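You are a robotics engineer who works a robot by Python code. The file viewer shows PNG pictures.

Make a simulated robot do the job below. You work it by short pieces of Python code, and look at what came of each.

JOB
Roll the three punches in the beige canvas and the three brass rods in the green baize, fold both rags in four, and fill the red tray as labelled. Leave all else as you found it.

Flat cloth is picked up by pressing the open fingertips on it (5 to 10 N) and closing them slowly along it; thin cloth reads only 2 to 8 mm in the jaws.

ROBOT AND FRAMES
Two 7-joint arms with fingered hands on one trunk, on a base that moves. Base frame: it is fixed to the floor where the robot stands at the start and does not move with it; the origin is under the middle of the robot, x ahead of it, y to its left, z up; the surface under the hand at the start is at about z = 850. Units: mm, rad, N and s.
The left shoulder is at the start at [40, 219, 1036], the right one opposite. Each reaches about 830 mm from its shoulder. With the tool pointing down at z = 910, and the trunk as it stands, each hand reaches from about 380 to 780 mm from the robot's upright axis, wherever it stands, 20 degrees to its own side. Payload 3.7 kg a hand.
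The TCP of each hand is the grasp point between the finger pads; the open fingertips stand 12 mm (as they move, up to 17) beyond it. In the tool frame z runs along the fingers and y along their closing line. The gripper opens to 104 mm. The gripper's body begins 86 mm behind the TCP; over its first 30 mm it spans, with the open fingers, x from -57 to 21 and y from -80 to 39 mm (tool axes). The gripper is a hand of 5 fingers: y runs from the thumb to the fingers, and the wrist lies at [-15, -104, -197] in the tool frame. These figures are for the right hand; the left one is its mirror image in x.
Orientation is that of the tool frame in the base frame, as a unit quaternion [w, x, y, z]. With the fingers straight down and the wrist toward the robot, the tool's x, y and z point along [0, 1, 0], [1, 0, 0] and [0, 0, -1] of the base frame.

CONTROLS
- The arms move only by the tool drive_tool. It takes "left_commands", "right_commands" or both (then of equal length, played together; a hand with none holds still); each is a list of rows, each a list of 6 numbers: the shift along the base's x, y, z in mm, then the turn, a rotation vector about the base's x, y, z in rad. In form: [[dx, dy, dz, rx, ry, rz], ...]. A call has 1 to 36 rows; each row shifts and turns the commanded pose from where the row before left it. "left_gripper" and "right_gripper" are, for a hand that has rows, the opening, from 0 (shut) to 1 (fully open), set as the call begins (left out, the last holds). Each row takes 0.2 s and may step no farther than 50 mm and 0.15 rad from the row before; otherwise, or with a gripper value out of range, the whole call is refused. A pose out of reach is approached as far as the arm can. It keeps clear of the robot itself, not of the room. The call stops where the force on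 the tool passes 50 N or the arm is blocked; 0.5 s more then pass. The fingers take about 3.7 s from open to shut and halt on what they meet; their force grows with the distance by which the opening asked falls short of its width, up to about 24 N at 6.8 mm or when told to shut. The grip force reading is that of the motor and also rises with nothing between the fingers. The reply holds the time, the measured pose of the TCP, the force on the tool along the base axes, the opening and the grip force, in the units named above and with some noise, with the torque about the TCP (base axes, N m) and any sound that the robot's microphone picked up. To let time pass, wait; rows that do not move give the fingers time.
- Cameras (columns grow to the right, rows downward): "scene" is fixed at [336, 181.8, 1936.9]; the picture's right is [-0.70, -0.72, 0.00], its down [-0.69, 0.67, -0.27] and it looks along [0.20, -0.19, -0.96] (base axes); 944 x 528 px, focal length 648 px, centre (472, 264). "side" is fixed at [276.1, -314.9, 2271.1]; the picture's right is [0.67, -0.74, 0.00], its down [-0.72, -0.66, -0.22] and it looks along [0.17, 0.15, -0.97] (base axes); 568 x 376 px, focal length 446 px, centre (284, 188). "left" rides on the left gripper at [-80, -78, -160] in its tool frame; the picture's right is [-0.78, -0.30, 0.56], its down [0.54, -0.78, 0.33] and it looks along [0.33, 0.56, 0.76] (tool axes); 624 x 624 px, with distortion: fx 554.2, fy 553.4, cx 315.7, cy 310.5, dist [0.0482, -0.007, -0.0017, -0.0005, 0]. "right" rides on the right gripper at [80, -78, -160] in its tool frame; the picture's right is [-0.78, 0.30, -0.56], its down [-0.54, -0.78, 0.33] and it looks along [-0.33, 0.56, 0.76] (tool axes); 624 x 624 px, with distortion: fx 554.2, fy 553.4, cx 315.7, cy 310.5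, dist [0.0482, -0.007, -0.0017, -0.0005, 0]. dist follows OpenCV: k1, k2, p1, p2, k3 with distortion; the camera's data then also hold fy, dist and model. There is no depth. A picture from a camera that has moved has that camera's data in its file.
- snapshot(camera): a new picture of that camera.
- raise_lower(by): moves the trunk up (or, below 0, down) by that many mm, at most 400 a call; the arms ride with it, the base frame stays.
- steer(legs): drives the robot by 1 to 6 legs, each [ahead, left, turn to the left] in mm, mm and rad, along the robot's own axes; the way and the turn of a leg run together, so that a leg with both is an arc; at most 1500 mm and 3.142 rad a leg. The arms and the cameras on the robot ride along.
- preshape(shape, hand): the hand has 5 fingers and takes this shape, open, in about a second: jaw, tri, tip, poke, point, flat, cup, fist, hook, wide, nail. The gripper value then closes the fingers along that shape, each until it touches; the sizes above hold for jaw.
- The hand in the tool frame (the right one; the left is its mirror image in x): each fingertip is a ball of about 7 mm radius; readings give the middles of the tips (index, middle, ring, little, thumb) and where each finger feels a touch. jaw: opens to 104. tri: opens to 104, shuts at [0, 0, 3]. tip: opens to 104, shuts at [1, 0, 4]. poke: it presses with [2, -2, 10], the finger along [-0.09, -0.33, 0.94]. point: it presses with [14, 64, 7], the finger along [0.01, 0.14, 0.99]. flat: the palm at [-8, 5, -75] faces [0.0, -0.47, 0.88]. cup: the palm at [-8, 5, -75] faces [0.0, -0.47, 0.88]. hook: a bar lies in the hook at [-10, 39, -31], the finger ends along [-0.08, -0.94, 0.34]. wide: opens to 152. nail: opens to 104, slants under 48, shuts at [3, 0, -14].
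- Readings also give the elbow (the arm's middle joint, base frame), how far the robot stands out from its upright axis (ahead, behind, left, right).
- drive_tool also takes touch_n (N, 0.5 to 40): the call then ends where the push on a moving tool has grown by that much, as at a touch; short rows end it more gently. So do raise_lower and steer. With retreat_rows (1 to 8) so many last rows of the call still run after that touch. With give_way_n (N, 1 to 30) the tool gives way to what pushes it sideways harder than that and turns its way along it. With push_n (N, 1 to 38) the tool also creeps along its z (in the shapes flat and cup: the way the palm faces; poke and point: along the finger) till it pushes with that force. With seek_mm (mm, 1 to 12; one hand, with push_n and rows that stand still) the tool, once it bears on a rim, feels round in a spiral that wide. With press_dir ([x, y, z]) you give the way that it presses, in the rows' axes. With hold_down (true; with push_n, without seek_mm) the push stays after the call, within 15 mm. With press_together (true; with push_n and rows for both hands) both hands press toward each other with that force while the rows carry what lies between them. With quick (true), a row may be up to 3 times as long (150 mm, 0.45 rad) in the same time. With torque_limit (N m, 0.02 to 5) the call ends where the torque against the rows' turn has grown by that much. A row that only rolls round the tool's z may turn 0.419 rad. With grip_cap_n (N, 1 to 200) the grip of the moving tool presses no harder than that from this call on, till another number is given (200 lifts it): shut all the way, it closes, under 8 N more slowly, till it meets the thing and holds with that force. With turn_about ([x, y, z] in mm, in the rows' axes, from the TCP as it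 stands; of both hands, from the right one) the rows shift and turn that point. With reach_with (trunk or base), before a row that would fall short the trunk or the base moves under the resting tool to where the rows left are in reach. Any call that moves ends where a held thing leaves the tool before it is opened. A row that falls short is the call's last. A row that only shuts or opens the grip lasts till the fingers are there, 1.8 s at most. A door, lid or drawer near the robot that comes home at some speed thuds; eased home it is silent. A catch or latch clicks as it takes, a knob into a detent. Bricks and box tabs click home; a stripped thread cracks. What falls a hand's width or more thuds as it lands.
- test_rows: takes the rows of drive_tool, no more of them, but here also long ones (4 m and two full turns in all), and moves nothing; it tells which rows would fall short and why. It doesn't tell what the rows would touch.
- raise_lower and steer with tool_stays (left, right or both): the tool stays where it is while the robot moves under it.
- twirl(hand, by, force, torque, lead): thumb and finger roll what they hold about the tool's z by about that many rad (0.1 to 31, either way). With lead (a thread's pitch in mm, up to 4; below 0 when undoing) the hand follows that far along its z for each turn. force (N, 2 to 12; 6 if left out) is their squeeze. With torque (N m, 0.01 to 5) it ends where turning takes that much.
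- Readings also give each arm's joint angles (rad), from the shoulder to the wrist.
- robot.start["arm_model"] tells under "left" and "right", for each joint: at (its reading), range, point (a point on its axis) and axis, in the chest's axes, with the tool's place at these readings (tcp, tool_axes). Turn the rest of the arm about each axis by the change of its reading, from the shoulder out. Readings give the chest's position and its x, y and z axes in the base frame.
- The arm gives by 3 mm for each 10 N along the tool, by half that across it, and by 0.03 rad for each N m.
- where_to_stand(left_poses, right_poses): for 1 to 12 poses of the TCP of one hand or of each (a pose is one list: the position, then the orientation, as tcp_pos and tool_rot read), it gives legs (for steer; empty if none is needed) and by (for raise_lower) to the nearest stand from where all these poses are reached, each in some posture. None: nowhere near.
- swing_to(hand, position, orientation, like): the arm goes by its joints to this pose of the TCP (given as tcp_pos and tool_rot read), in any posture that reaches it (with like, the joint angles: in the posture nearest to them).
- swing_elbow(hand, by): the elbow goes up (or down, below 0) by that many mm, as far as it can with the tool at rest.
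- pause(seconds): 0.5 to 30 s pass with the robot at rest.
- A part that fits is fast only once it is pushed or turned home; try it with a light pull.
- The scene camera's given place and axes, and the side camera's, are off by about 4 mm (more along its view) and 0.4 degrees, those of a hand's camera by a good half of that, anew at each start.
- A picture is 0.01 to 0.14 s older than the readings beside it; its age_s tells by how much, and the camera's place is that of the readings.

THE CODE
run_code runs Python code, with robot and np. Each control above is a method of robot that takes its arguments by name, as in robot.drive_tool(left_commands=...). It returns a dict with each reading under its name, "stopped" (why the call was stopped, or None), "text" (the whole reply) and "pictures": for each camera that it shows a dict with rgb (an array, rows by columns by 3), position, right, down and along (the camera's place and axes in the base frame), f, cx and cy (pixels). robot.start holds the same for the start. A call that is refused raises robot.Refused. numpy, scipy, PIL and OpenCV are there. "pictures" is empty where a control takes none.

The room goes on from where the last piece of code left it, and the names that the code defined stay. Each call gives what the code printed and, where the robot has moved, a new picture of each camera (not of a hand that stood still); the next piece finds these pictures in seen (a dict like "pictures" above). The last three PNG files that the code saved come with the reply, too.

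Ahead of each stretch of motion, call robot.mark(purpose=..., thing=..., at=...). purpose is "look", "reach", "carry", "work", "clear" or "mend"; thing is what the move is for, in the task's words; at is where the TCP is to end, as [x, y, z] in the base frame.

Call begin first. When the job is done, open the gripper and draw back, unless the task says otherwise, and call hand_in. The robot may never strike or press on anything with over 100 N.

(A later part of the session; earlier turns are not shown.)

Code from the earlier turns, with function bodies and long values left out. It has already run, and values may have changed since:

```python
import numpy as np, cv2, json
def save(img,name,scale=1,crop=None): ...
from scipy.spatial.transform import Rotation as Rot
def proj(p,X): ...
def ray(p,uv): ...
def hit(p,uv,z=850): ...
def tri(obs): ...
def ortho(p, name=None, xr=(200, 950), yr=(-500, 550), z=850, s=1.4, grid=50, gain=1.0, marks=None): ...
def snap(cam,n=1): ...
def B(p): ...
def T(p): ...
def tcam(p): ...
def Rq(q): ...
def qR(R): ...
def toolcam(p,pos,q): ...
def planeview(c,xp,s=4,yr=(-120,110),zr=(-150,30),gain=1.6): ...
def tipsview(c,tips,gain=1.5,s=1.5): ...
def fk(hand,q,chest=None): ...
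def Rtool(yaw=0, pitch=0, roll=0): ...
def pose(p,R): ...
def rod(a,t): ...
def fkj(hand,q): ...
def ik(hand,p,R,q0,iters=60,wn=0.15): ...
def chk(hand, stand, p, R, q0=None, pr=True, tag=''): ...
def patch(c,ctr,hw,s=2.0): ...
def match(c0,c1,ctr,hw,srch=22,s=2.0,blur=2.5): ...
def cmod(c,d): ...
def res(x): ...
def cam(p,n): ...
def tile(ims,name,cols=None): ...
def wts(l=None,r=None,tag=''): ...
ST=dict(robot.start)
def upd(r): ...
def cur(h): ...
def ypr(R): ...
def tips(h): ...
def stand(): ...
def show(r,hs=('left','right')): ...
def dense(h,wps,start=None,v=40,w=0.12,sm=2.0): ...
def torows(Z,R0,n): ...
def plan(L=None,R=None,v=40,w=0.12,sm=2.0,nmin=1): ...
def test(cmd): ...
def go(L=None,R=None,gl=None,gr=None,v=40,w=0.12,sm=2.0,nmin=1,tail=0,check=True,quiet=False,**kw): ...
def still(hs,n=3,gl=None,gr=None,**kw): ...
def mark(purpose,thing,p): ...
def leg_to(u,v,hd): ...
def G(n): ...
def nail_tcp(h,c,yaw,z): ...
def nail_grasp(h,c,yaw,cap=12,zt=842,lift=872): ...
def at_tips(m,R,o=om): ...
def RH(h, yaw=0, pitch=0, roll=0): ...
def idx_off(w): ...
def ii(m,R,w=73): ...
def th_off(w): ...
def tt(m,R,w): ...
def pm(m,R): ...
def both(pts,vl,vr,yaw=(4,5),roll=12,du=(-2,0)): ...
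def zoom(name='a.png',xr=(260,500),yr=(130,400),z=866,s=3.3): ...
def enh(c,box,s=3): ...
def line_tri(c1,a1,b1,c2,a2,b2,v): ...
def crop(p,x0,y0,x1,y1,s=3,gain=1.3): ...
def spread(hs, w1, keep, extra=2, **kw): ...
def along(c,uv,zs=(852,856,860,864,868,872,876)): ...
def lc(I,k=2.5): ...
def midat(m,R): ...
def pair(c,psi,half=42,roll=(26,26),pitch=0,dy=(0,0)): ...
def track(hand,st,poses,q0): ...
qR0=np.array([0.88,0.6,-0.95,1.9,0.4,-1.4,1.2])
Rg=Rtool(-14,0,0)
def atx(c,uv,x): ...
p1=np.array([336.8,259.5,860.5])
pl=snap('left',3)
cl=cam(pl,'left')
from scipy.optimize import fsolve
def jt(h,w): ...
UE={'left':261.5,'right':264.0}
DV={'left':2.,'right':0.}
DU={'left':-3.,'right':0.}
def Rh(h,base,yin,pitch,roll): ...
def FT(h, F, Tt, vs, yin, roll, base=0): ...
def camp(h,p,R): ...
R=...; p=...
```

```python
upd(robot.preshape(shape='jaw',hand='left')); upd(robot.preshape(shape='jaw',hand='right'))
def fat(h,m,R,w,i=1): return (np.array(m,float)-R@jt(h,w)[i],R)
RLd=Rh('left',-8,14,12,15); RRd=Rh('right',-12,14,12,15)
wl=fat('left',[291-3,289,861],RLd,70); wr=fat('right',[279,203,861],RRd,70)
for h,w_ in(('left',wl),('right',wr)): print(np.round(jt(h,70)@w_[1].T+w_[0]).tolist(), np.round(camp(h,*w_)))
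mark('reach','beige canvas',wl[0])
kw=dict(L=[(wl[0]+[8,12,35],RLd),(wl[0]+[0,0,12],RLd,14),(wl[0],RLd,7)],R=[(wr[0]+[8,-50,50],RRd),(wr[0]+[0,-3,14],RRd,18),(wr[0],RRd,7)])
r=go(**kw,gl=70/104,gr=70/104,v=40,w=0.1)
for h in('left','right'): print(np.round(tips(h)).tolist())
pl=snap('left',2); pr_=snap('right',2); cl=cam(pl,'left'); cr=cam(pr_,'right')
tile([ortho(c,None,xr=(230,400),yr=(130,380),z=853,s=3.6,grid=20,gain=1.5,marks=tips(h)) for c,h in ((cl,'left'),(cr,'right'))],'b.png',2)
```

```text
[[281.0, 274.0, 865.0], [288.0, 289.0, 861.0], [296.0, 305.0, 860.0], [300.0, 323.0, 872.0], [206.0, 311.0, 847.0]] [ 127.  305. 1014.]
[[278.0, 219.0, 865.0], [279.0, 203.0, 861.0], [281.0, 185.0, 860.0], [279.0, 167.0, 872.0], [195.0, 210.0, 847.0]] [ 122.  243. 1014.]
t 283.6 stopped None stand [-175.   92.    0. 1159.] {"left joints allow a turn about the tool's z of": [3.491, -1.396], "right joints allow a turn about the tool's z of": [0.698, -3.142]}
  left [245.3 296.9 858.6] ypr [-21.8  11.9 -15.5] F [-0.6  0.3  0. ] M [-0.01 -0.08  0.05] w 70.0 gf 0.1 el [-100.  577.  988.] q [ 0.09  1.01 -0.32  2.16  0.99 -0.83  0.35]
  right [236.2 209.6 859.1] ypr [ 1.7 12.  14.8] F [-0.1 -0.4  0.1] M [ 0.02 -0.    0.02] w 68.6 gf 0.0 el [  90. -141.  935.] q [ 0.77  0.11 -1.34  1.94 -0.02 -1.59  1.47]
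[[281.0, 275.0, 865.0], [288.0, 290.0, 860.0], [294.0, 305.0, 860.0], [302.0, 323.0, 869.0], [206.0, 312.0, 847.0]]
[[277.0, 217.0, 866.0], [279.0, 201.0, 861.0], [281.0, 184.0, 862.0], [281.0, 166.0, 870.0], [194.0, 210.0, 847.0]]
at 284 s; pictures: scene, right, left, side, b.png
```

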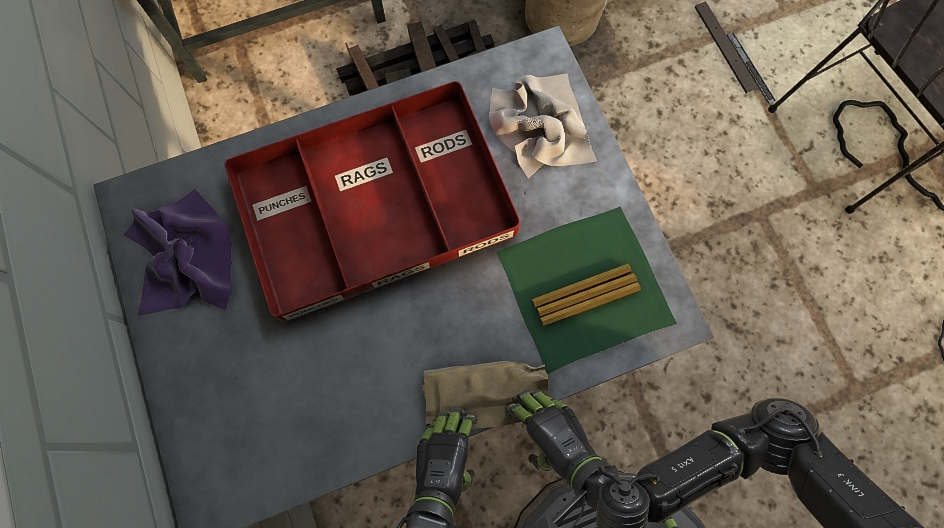

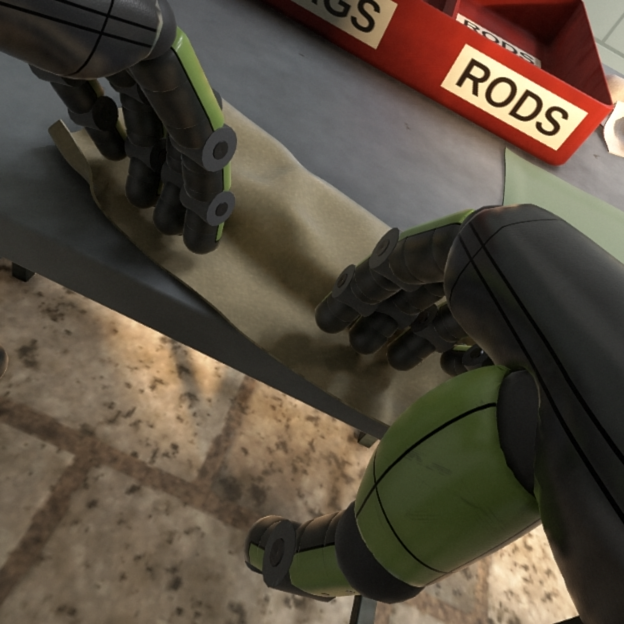

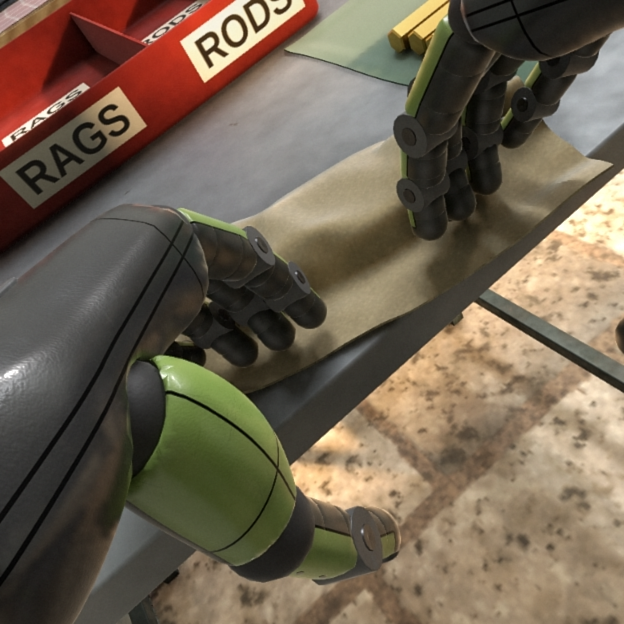

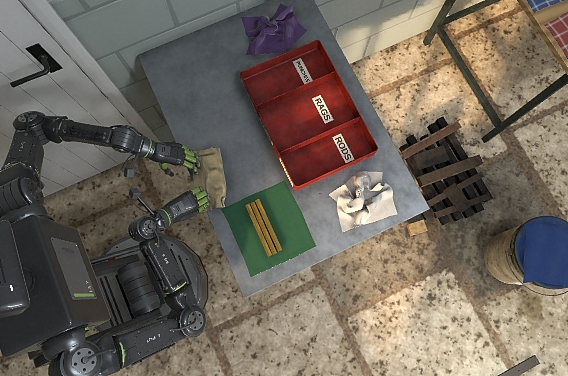

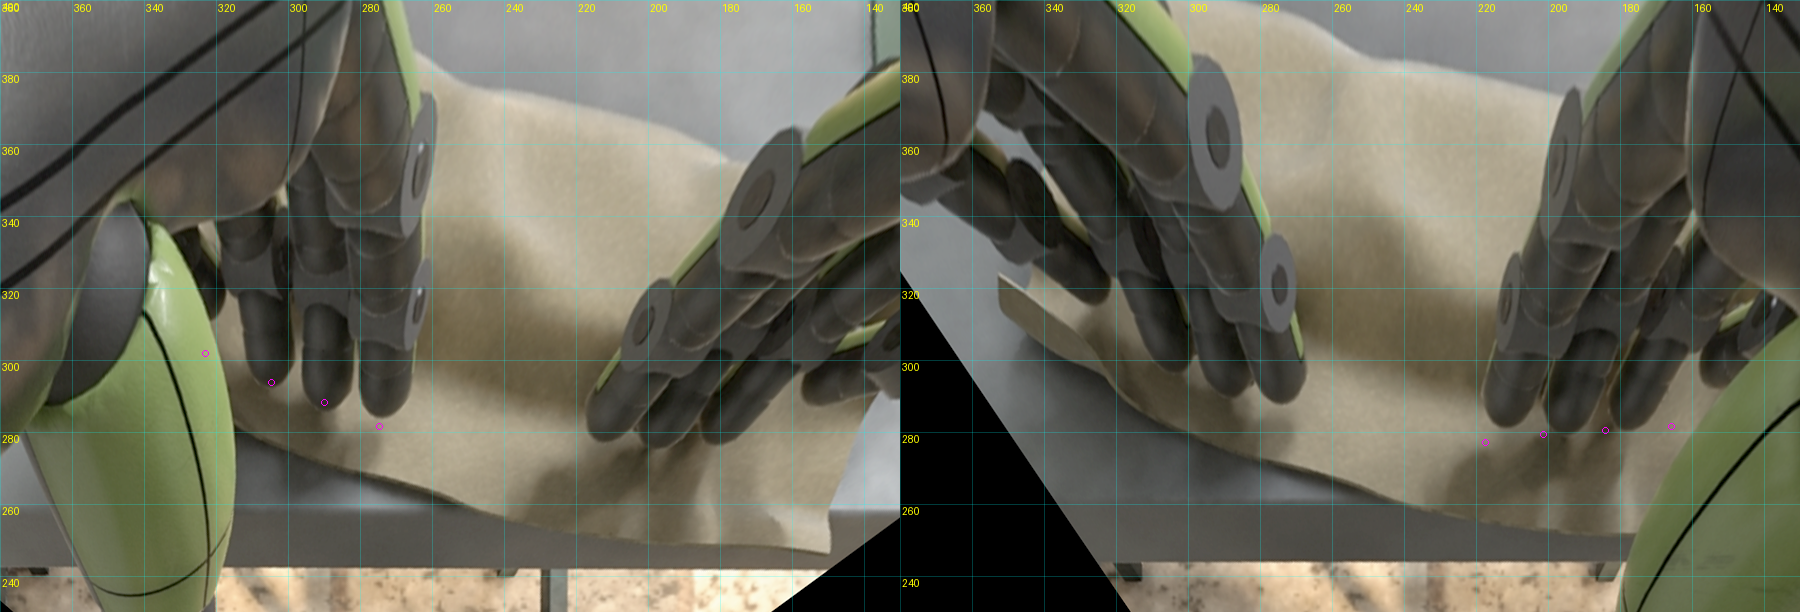

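```python
mark('work','beige canvas',cur('left')[0]+[-23,2,-2])
def rw(d,n): return [list(map(float,np.r_[B(np.array(d,float)/n),0,0,0]))]*n
Z=[[0.]*6]
r=upd(robot.drive_tool(left_commands=Z*3+rw([-23,2,0],5),right_commands=Z*3+rw([-12,0,0],5),push_n=4,press_dir=[0,0,-1])); show(r)
for h in('left','right'): print(np.round(tips(h)).tolist())
zoom('f.png',xr=(240,430),yr=(110,410),z=862,s=3.1)
```

```text
t 285.7 stopped None stand [-175.   92.    0. 1159.] {'left_touch': [None, [16.1, 43.9, 11.8], [31.9, 44.3, 7.7], None, None], 'right_touch': [None, [-14.5, 42.9, 11.9], [-30.9, 44.7, 7.4], None, None], "left joints allow a turn about the tool's z of": [3.491, -1.396], "right joints allow a turn about the tool's z of": [0.698, -1.571]}
  left [223.7 298.9 855.5] ypr [-22.1  12.7 -15.3] F [1.4 0.  4.4] M [-0.01 -0.31  0.04] w 71.4 gf 0.1 el [-121.  586. 1000.] q [-0.03  1.06 -0.26  2.23  0.95 -0.76  0.38]
  right [224.8 209.3 854.6] ypr [ 1.7 12.4 14.9] F [0.7 0.3 3.7] M [-0.06 -0.21  0.02] w 68.9 gf 0.1 el [  84. -142.  929.] q [ 0.75  0.11 -1.36  1.96 -0.05 -1.6   1.48]
[[260.0, 277.0, 862.0], [269.0, 292.0, 858.0], [274.0, 308.0, 858.0], [280.0, 325.0, 867.0], [185.0, 314.0, 844.0]]
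[[266.0, 217.0, 862.0], [269.0, 201.0, 857.0], [269.0, 184.0, 858.0], [270.0, 165.0, 866.0], [183.0, 209.0, 842.0]]
at 286 s; pictures: scene, right, left, side, f.png
```

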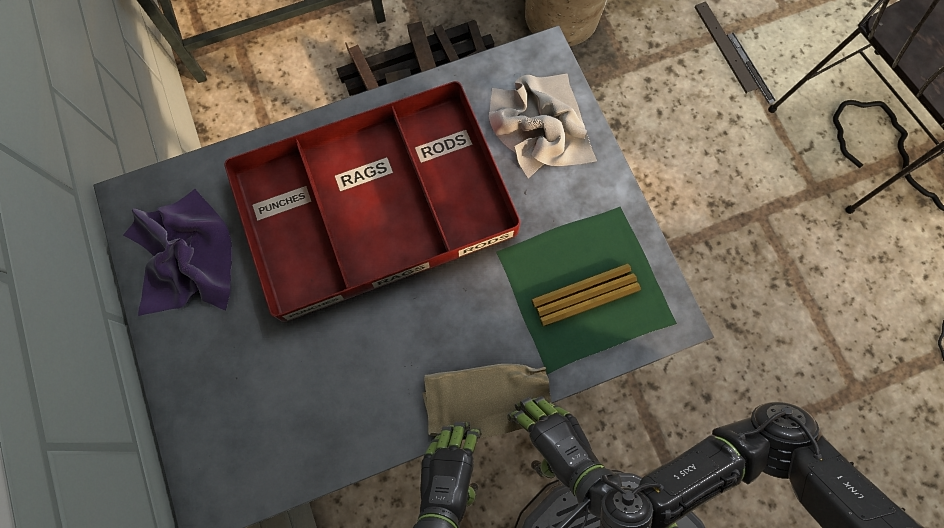

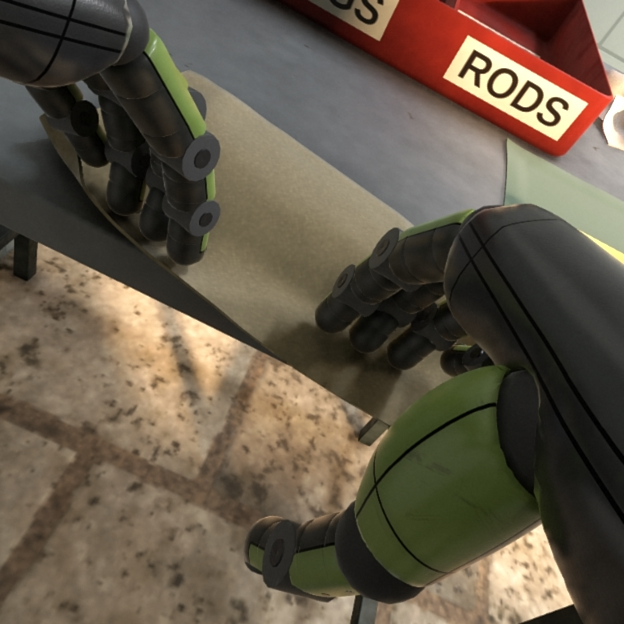

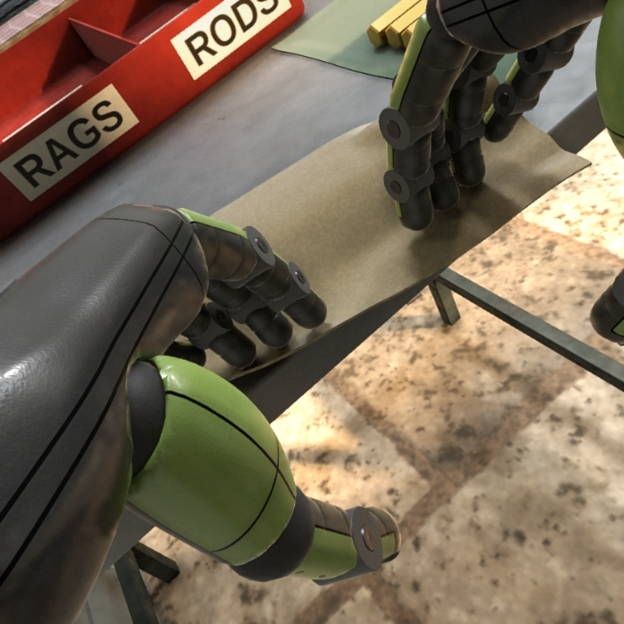

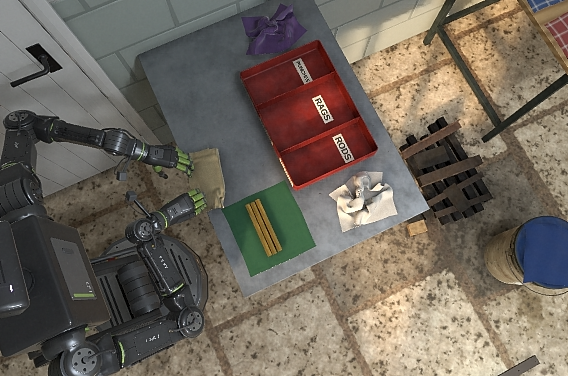

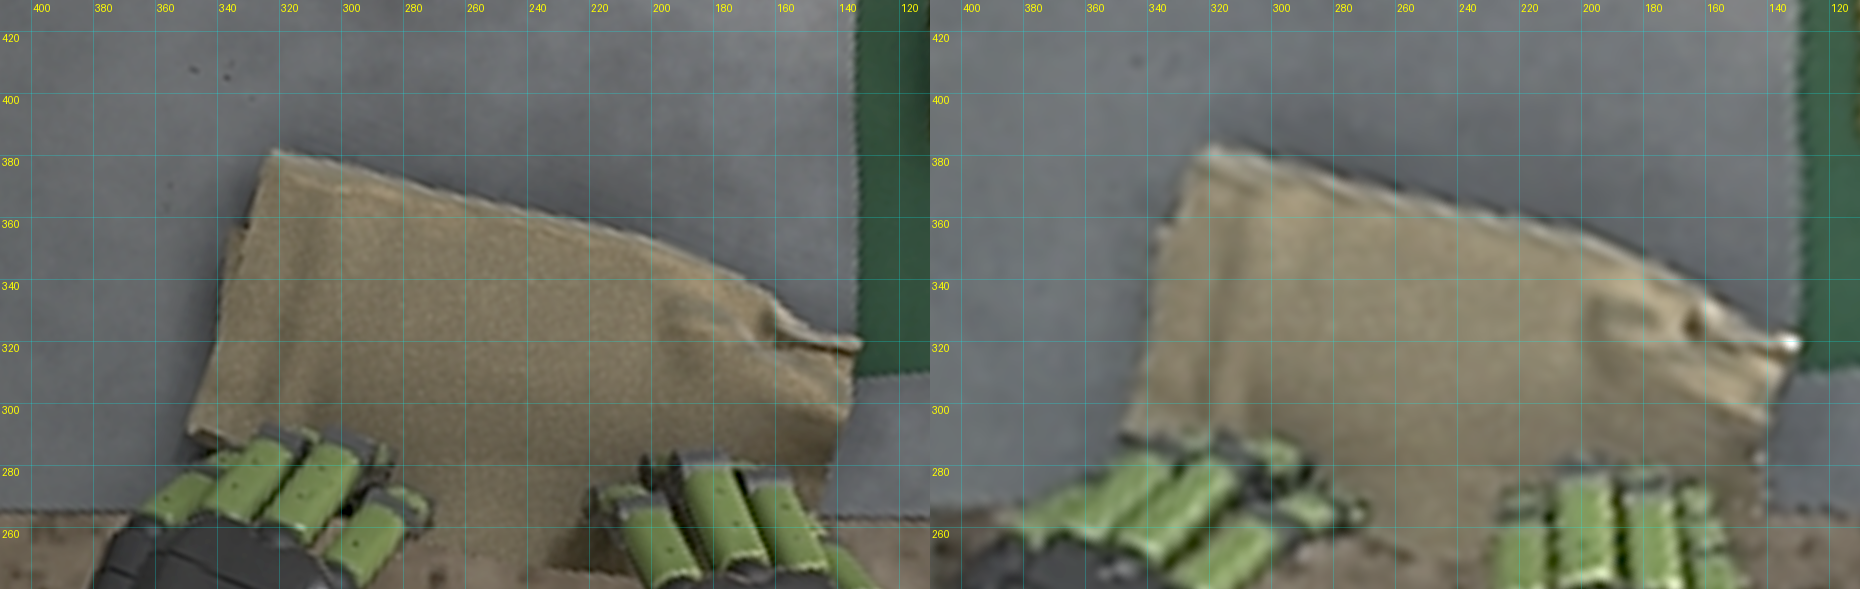

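```python
def frame(base): 
    b=np.radians(base); return np.array([np.cos(b),np.sin(b),0]),np.array([-np.sin(b),np.cos(b),0])
def duo(C,base,half,yin,pitch,roll,z,dn=0):
    n,a=frame(base); o=[]
    for h,s in(('left',1),('right',-1)):
        p=np.array([C[0]+DU[h],C[1]+DV[h],z])+s*half*a+dn*n; o.append((p,Rh(h,base,yin,pitch,roll)))
    return o
wl,wr=duo((335,256.5),-13,40,14,2,16,865,2)
for h,w_ in(('left',wl),('right',wr)): print(np.round(jt(h,70)@w_[1].T+w_[0],1).tolist(), np.round(camp(h,*w_)))
mark('reach','beige canvas roll',wl[0])
def hop(h,w_):
    p,R=cur(h); Rm=Rot.from_matrix(R)*Rot.from_rotvec(0.6*Rot.from_matrix(R.T@w_[1]).as_rotvec())
    return [(p+[2,0,10],R,8),(np.r_[(p[:2]*0.65+w_[0][:2]*0.35),892],Rm.as_matrix(),20),(w_[0]+[-6,0,27],w_[1],20),(w_[0]+[0,0,15],w_[1],12),(w_[0],w_[1],8)]
kw=dict(L=hop('left',wl),R=hop('right',wr))
r=go(**kw,sm=1.5,w=0.1)
for h in('left','right'): print(np.round(tips(h),1).tolist())
```

```text
[[377.3, 271.8, 864.3], [384.7, 285.9, 859.9], [393.7, 301.4, 858.8], [401.7, 318.1, 870.8], [304.4, 315.8, 860.9]] [ 253.  306. 1038.]
[[369.9, 224.7, 864.3], [370.3, 208.8, 859.9], [371.7, 190.9, 858.8], [371.6, 172.4, 870.8], [285.1, 217.1, 860.9]] [ 243.  248. 1038.]
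t 288.6 stopped None stand [-175.   92.    0. 1159.] {'left_touch': [None, [15.2, 41.6, 12.0], [31.1, 43.1, 8.4], None, None], 'right_touch': [None, [-15.6, 41.7, 12.1], [-31.1, 44.3, 8.3], None, None], "left joints allow a turn about the tool's z of": [1.92, -3.142], "right joints allow a turn about the tool's z of": [0.873, -2.443]}
  left [341.9 297.4 864. ] ypr [-26.9   1.7 -16.2] F [-1.3  0.5  3.3] M [-0.   -0.18  0.03] w 70.3 gf 0.0 el [ 14. 525. 979.] q [ 0.62  0.78 -0.54  1.69  1.19 -1.16  0.09]
  right [327.5 217.3 863.4] ypr [ 1.3  2.  15.8] F [-0.4 -0.3  2.8] M [-0.07 -0.12 -0.02] w 68.6 gf 0.0 el [ 116. -118.  964.] q [ 0.88  0.03 -1.12  1.57  0.28 -1.42  1.27]
[[376.3, 271.9, 863.0], [384.1, 286.5, 858.4], [390.9, 301.8, 857.4], [401.7, 317.8, 866.3], [303.2, 316.2, 860.1]]
[[368.9, 224.8, 862.9], [370.0, 208.2, 858.1], [371.6, 192.3, 857.9], [373.6, 173.2, 865.8], [284.1, 217.9, 858.5]]
at 289 s; pictures: scene, right, left, side
```

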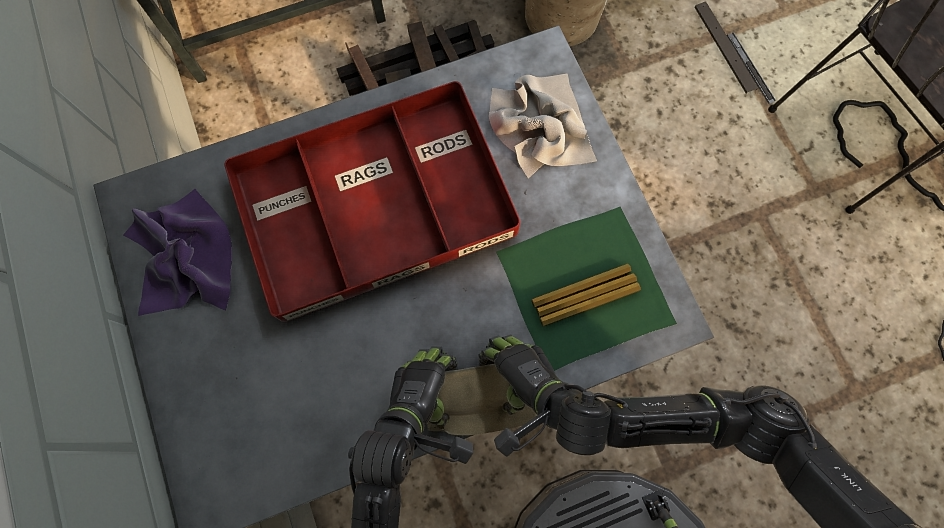

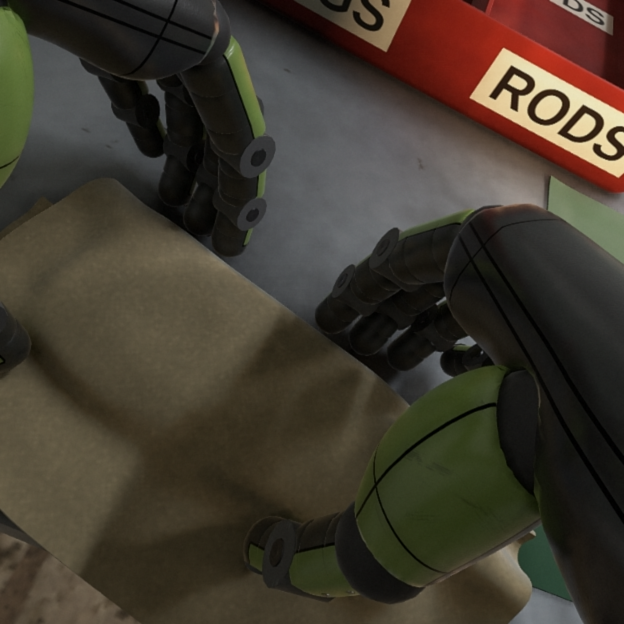

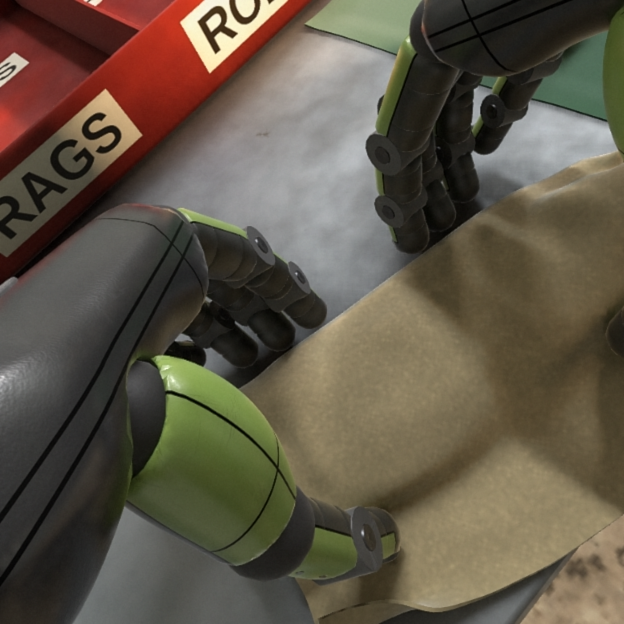

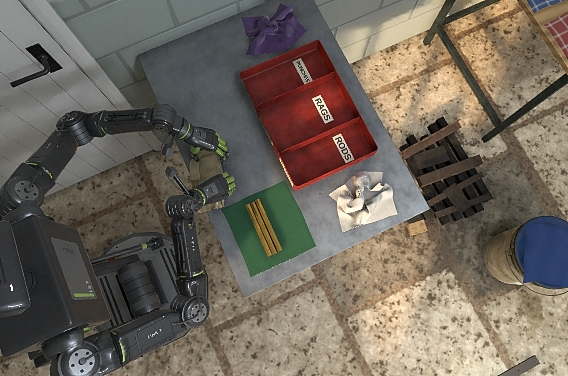

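```python
n,a=frame(-13)
mark('carry','beige canvas roll',[283,297,866])
cl_=rw(-2*n+[0,0,2.6],1)+rw(-9*n,4)+Z*2
r=upd(robot.drive_tool(left_commands=cl_,right_commands=cl_,left_gripper=40/104,right_gripper=40/104,grip_cap_n=8)); show(r)
for h in('left','right'): print(np.round(tips(h),1).tolist(), ST[h+'_fingertips'])
```

```text
t 290.5 stopped None stand [-175.   92.    0. 1159.] {'left_mean force': [0.56, -0.27, 3.6], 'left_touch': [None, None, None, None, [0.0, -23.0, 5.8]], 'right_mean force': [0.82, -0.9, 3.97], 'right_touch': [[6.3, 23.7, 6.8], None, None, None, None], "left joints allow a turn about the tool's z of": [2.618, -3.316], "right joints allow a turn about the tool's z of": [0.873, -2.443]}
  left [330.5 299.8 867. ] ypr [-26.8   1.5 -16.4] F [ 0.3 -0.1  4.8] M [ 0.01 -0.05  0.05] w 43.8 gf 5.4 el [  6. 533. 981.] q [ 0.59  0.81 -0.52  1.74  1.2  -1.16  0.11]
  right [317.2 220.3 867.1] ypr [ 1.3  1.9 15.9] F [ 1.4 -0.3  4. ] M [ 0.03 -0.07 -0.01] w 41.6 gf 4.8 el [ 114. -116.  962.] q [ 0.87  0.02 -1.12  1.61  0.27 -1.45  1.29]
[[354.2, 280.6, 865.2], [360.2, 295.4, 859.9], [364.1, 312.3, 859.2], [373.2, 327.6, 867.2], [304.1, 311.6, 863.4]] [[-5.5, 29.8, 4.3], [11.3, 28.3, 4.9], [27.6, 24.1, 0.7], [42.4, 25.6, -12.0], [-0.6, -29.0, 3.1]]
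[[347.0, 227.0, 865.0], [347.7, 210.6, 860.9], [341.9, 194.8, 860.8], [343.8, 176.8, 868.0], [289.1, 221.5, 863.3]] [[5.0, 29.9, 4.6], [-11.9, 30.1, 4.1], [-27.0, 23.9, -0.3], [-42.4, 25.7, -12.1], [1.0, -28.2, 3.3]]
at 291 s; pictures: scene, right, left, side
```

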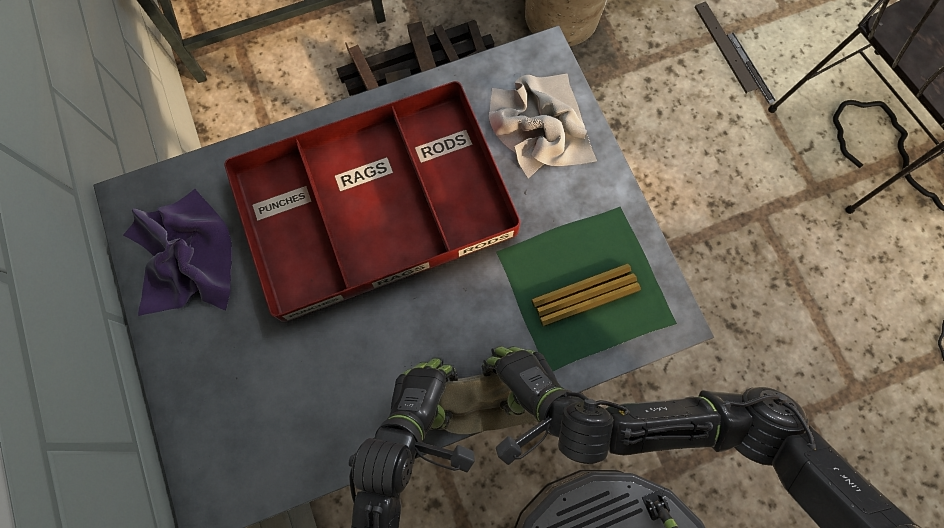

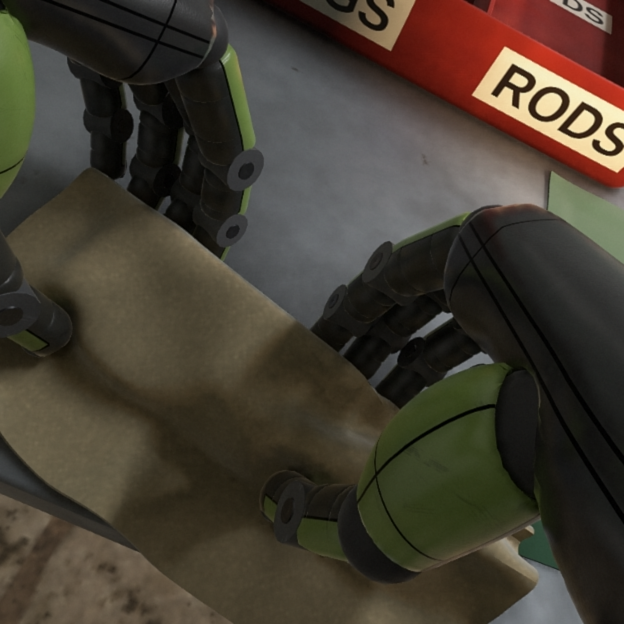

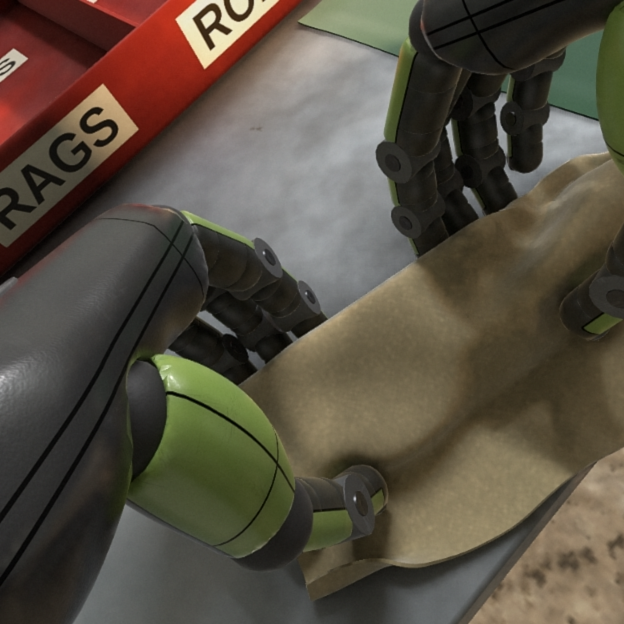

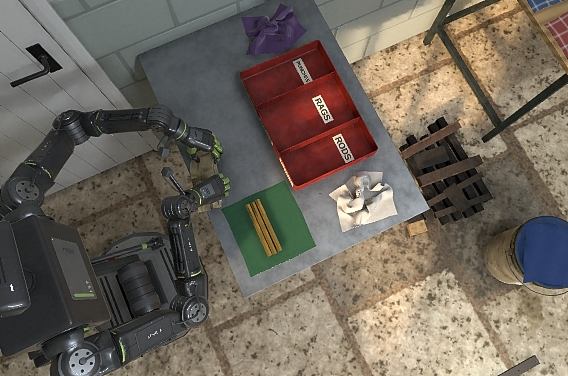

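```python
def rigid(h,C0,C1,ang,dz=0,t=1.0,p=None,R=None):
    if p is None: p,R=cur(h)
    off=np.array([DU[h],DV[h],0]); Q=Rot.from_euler('z',ang*t,degrees=True).as_matrix()
    C0=np.r_[C0[:2],0.]; C1=np.r_[C1[:2],0.]
    return (Q@(p-off-C0)+C0+(C1-C0)*t+off+[0,0,dz*t],Q@R)
C0=(326,258.6); C1=(284.5,258.6)
L=[rigid('left',C0,C1,11,-0.3,t) for t in(.5,1)]; Rr=[rigid('right',C0,C1,11,-0.3,t) for t in(.5,1)]
mark('carry','beige canvas roll',L[-1][0])
r=go(L=L,R=Rr,v=7,w=0.05,sm=1.5)
for h in('left','right'): print(np.round(tips(h),1).tolist())
pl=snap('left',2); pr_=snap('right',2); cl=cam(pl,'left'); cr=cam(pr_,'right')
zoom('f.png',xr=(200,390),yr=(110,410),z=862,s=3.1)
```

```text
t 292.9 stopped None stand [-175.   92.    0. 1160.] {'right_touch': [[6.3, 23.9, 7.0], None, None, None, None], "left joints allow a turn about the tool's z of": [3.316, -2.443], "right joints allow a turn about the tool's z of": [1.047, -2.618]}
  left [283.  300.6 867.9] ypr [-15.8   1.5 -16.3] F [1.1 0.1 7.5] M [ 0.06 -0.03  0.03] w 40.6 gf 4.4 el [-41. 557. 982.] q [ 0.4   0.92 -0.46  2.02  1.01 -1.12  0.48]
  right [283.4 218.9 866.9] ypr [12.2  1.8 16.1] F [1.8 0.5 3.7] M [ 0.02 -0.07 -0.05] w 41.6 gf 5.6 el [ 112. -141.  959.] q [ 0.86  0.1  -1.15  1.73  0.38 -1.4   1.18]
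[[307.6, 285.6, 865.9], [309.9, 302.4, 861.8], [311.4, 319.5, 859.9], [317.0, 336.5, 868.8], [252.9, 307.8, 863.8]]
[[309.9, 232.1, 865.9], [314.7, 216.5, 860.9], [311.5, 199.0, 859.9], [315.2, 181.3, 866.9], [255.5, 214.8, 863.1]]
at 293 s; pictures: scene, right, left, side, f.png
```

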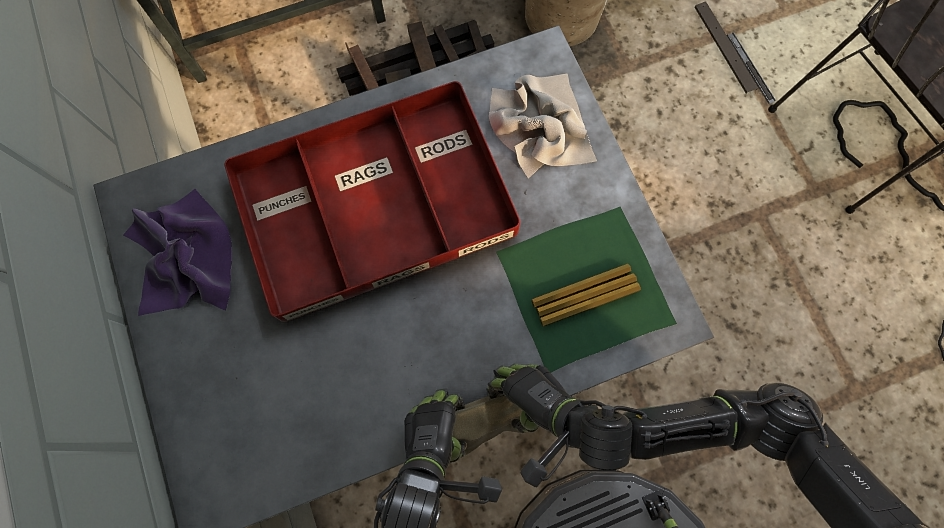

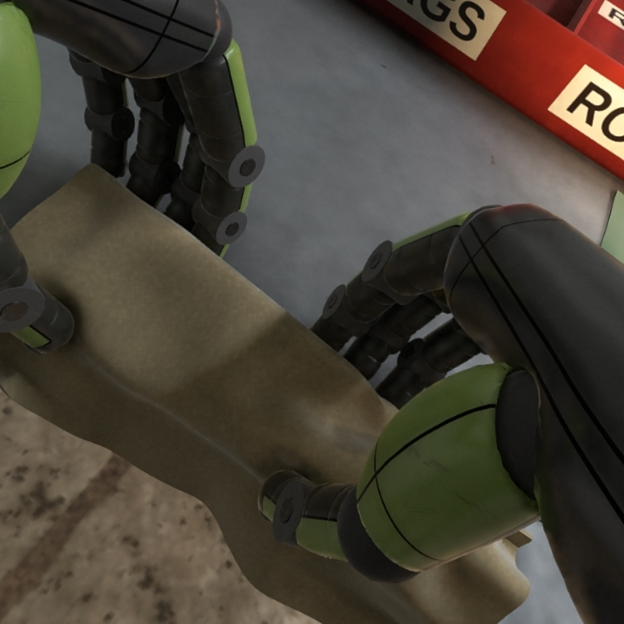

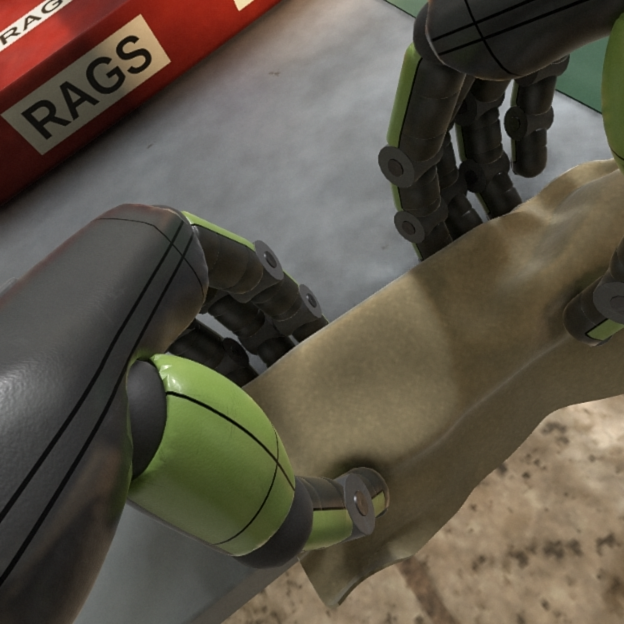

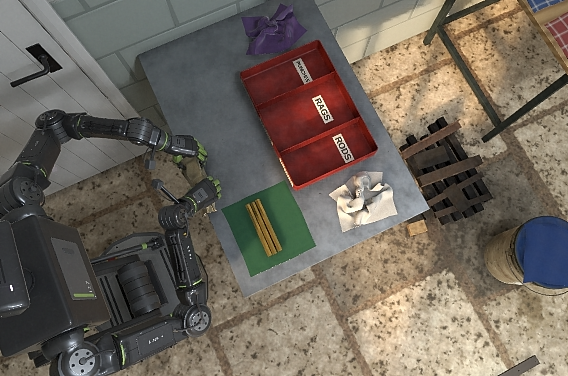

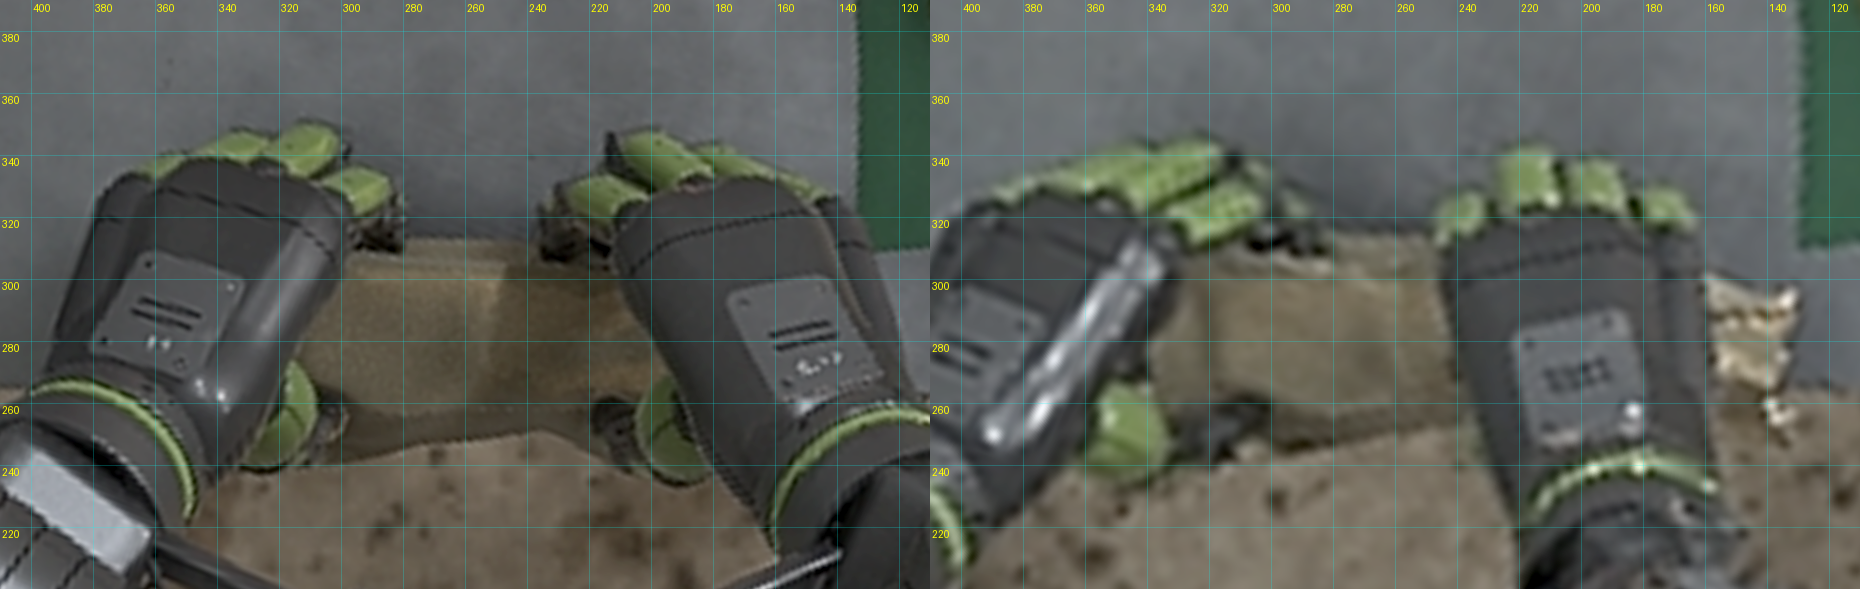

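```python
VS={'left':300.5,'right':219.}
def ph(F,Tt,yin=13,roll=16):
    o={h:FT(h,(UE[h]+F[0],F[1]),(UE[h]+Tt[0],Tt[1]),VS[h],yin,roll) for h in('left','right')}
    return o
def wpts(*os): return dict(L=[o['left'][:2] for o in os],R=[o['right'][:2] for o in os])
A2=ph((51,861),(-16,861),14); A3=ph((51,861),(-15.5,847),13.5); Bp=ph((51,860.8),(-12,833)); Cp=ph((31,860.6),(-9.5,833))
print([(round(o['right'][2]),round(o['right'][3])) for o in(A2,A3,Bp,Cp)])
mark('work','beige canvas roll',Bp['left'][0])
k=wpts(A2,A3,Bp); k['L'][0]+=(-2,); k['R'][0]+=(-2,)
r=go(**k,gl=52/104,gr=52/104,v=10,w=0.1,sm=1.2,grip_cap_n=14)
for h in('left','right'): print(np.round(tips(h),1).tolist())
```

```text
[(51, 3), (52, 15), (53, 27), (33, 40)]
t 296.9 stopped None stand [-175.   92.    0. 1160.] {'left_touch': [None, [15.7, 32.0, 10.9], [31.9, 34.2, 8.0], None, None], "left joints allow a turn about the tool's z of": [0.349, -1.92], "right joints allow a turn about the tool's z of": [0.873, -3.142]}
  left [277.8 299.7 848.6] ypr [-13.3  27.5 -15.5] F [-0.9 -0.   1.2] M [ 0.   -0.25  0.11] w 52.8 gf 0.1 el [-132.  555.  957.] q [-0.08  0.9  -0.27  2.12  0.59 -0.51  0.5 ]
  right [279.4 219.  849.3] ypr [13.1 27.2 15.7] F [-0.3 -0.4  0. ] M [-0.01  0.02  0.03] w 52.5 gf 0.0 el [  66. -173.  918.] q [ 0.68  0.2  -1.31  1.85 -0.25 -1.14  1.35]
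[[305.3, 286.4, 861.1], [311.0, 302.9, 858.7], [316.2, 318.1, 858.1], [318.8, 336.3, 865.0], [249.2, 304.6, 829.9]]
[[307.4, 232.2, 862.4], [313.1, 216.4, 858.6], [316.9, 200.8, 857.8], [320.8, 182.1, 865.2], [251.3, 212.6, 830.8]]
at 297 s; pictures: scene, right, left, side
```

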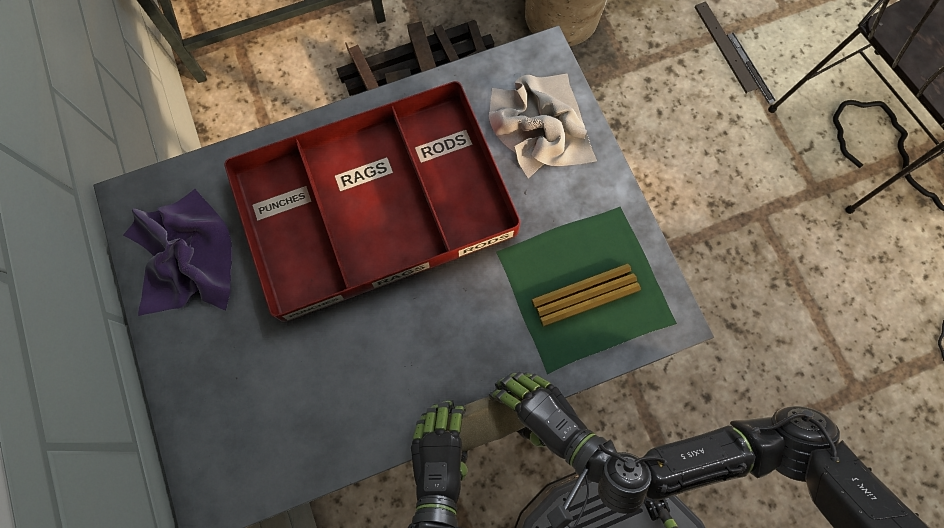

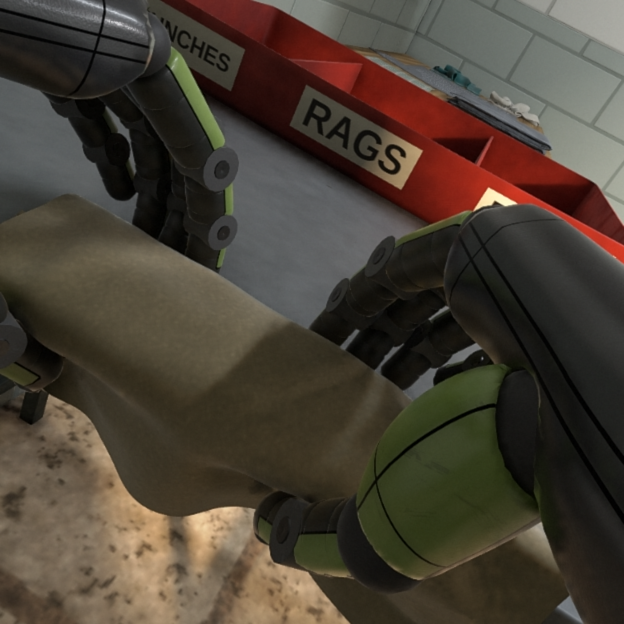

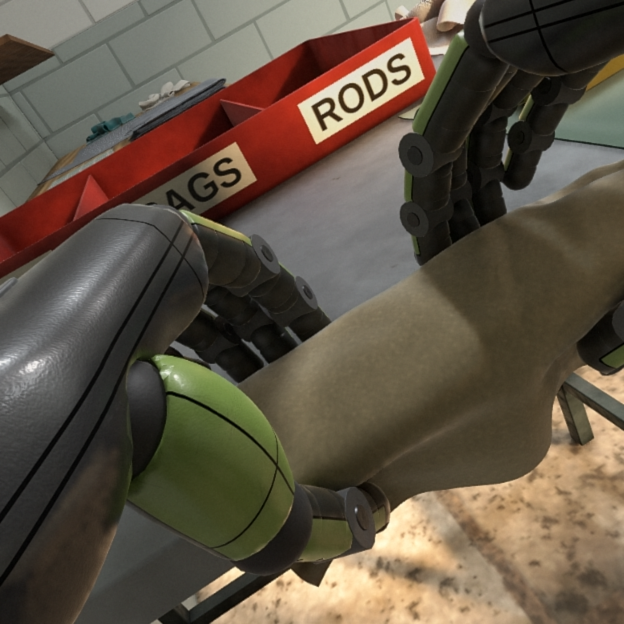

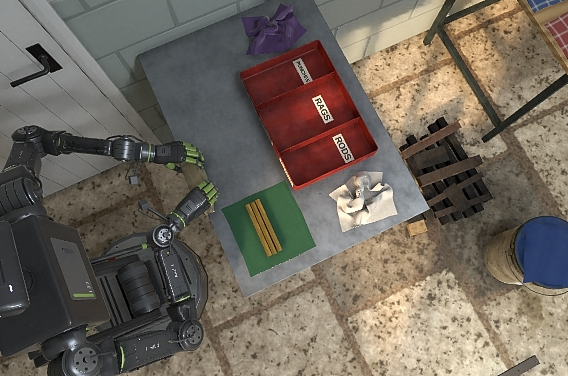

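```python
mark('work','beige canvas roll',Cp['left'][0])
Cp=ph((31,860.8),(-9.5,833.5))
r=go(**wpts(Cp),gl=33/104,gr=33/104,v=10,w=0.1,sm=0,nmin=3,tail=1,grip_cap_n=14)
for h in('left','right'): print(np.round(tips(h),1).tolist())
```

```text
t 298.2 stopped None stand [-175.   92.    0. 1159.] {'right_touch': [None, None, None, None, [-0.8, -12.0, 5.1]], "left joints allow a turn about the tool's z of": [4.712, -1.047], "right joints allow a turn about the tool's z of": [0.873, -3.316]}
  left [267.5 301.  851. ] ypr [-13.   39.1 -16. ] F [-1.8 -0.7 -2.7] M [-0.1  -0.29  0.16] w 32.5 gf 8.4 el [-172.  541.  944.] q [-0.26  0.82 -0.19  2.1   0.48 -0.22  0.45]
  right [268.7 219.8 851.6] ypr [12.8 39.3 16.4] F [-4.8 -0.  -0.2] M [-0.01  0.08  0.01] w 29.7 gf 7.8 el [  38. -181.  899.] q [ 0.57  0.23 -1.35  1.85 -0.6  -1.03  1.48]
[[281.7, 290.6, 863.1], [289.6, 306.2, 860.0], [294.2, 321.4, 859.7], [293.9, 340.5, 864.1], [253.5, 302.9, 837.7]]
[[281.6, 229.3, 861.4], [288.8, 214.0, 858.1], [292.7, 198.8, 856.8], [295.4, 179.8, 864.2], [253.6, 217.9, 839.6]]
at 298 s; pictures: scene, right, left, side
```

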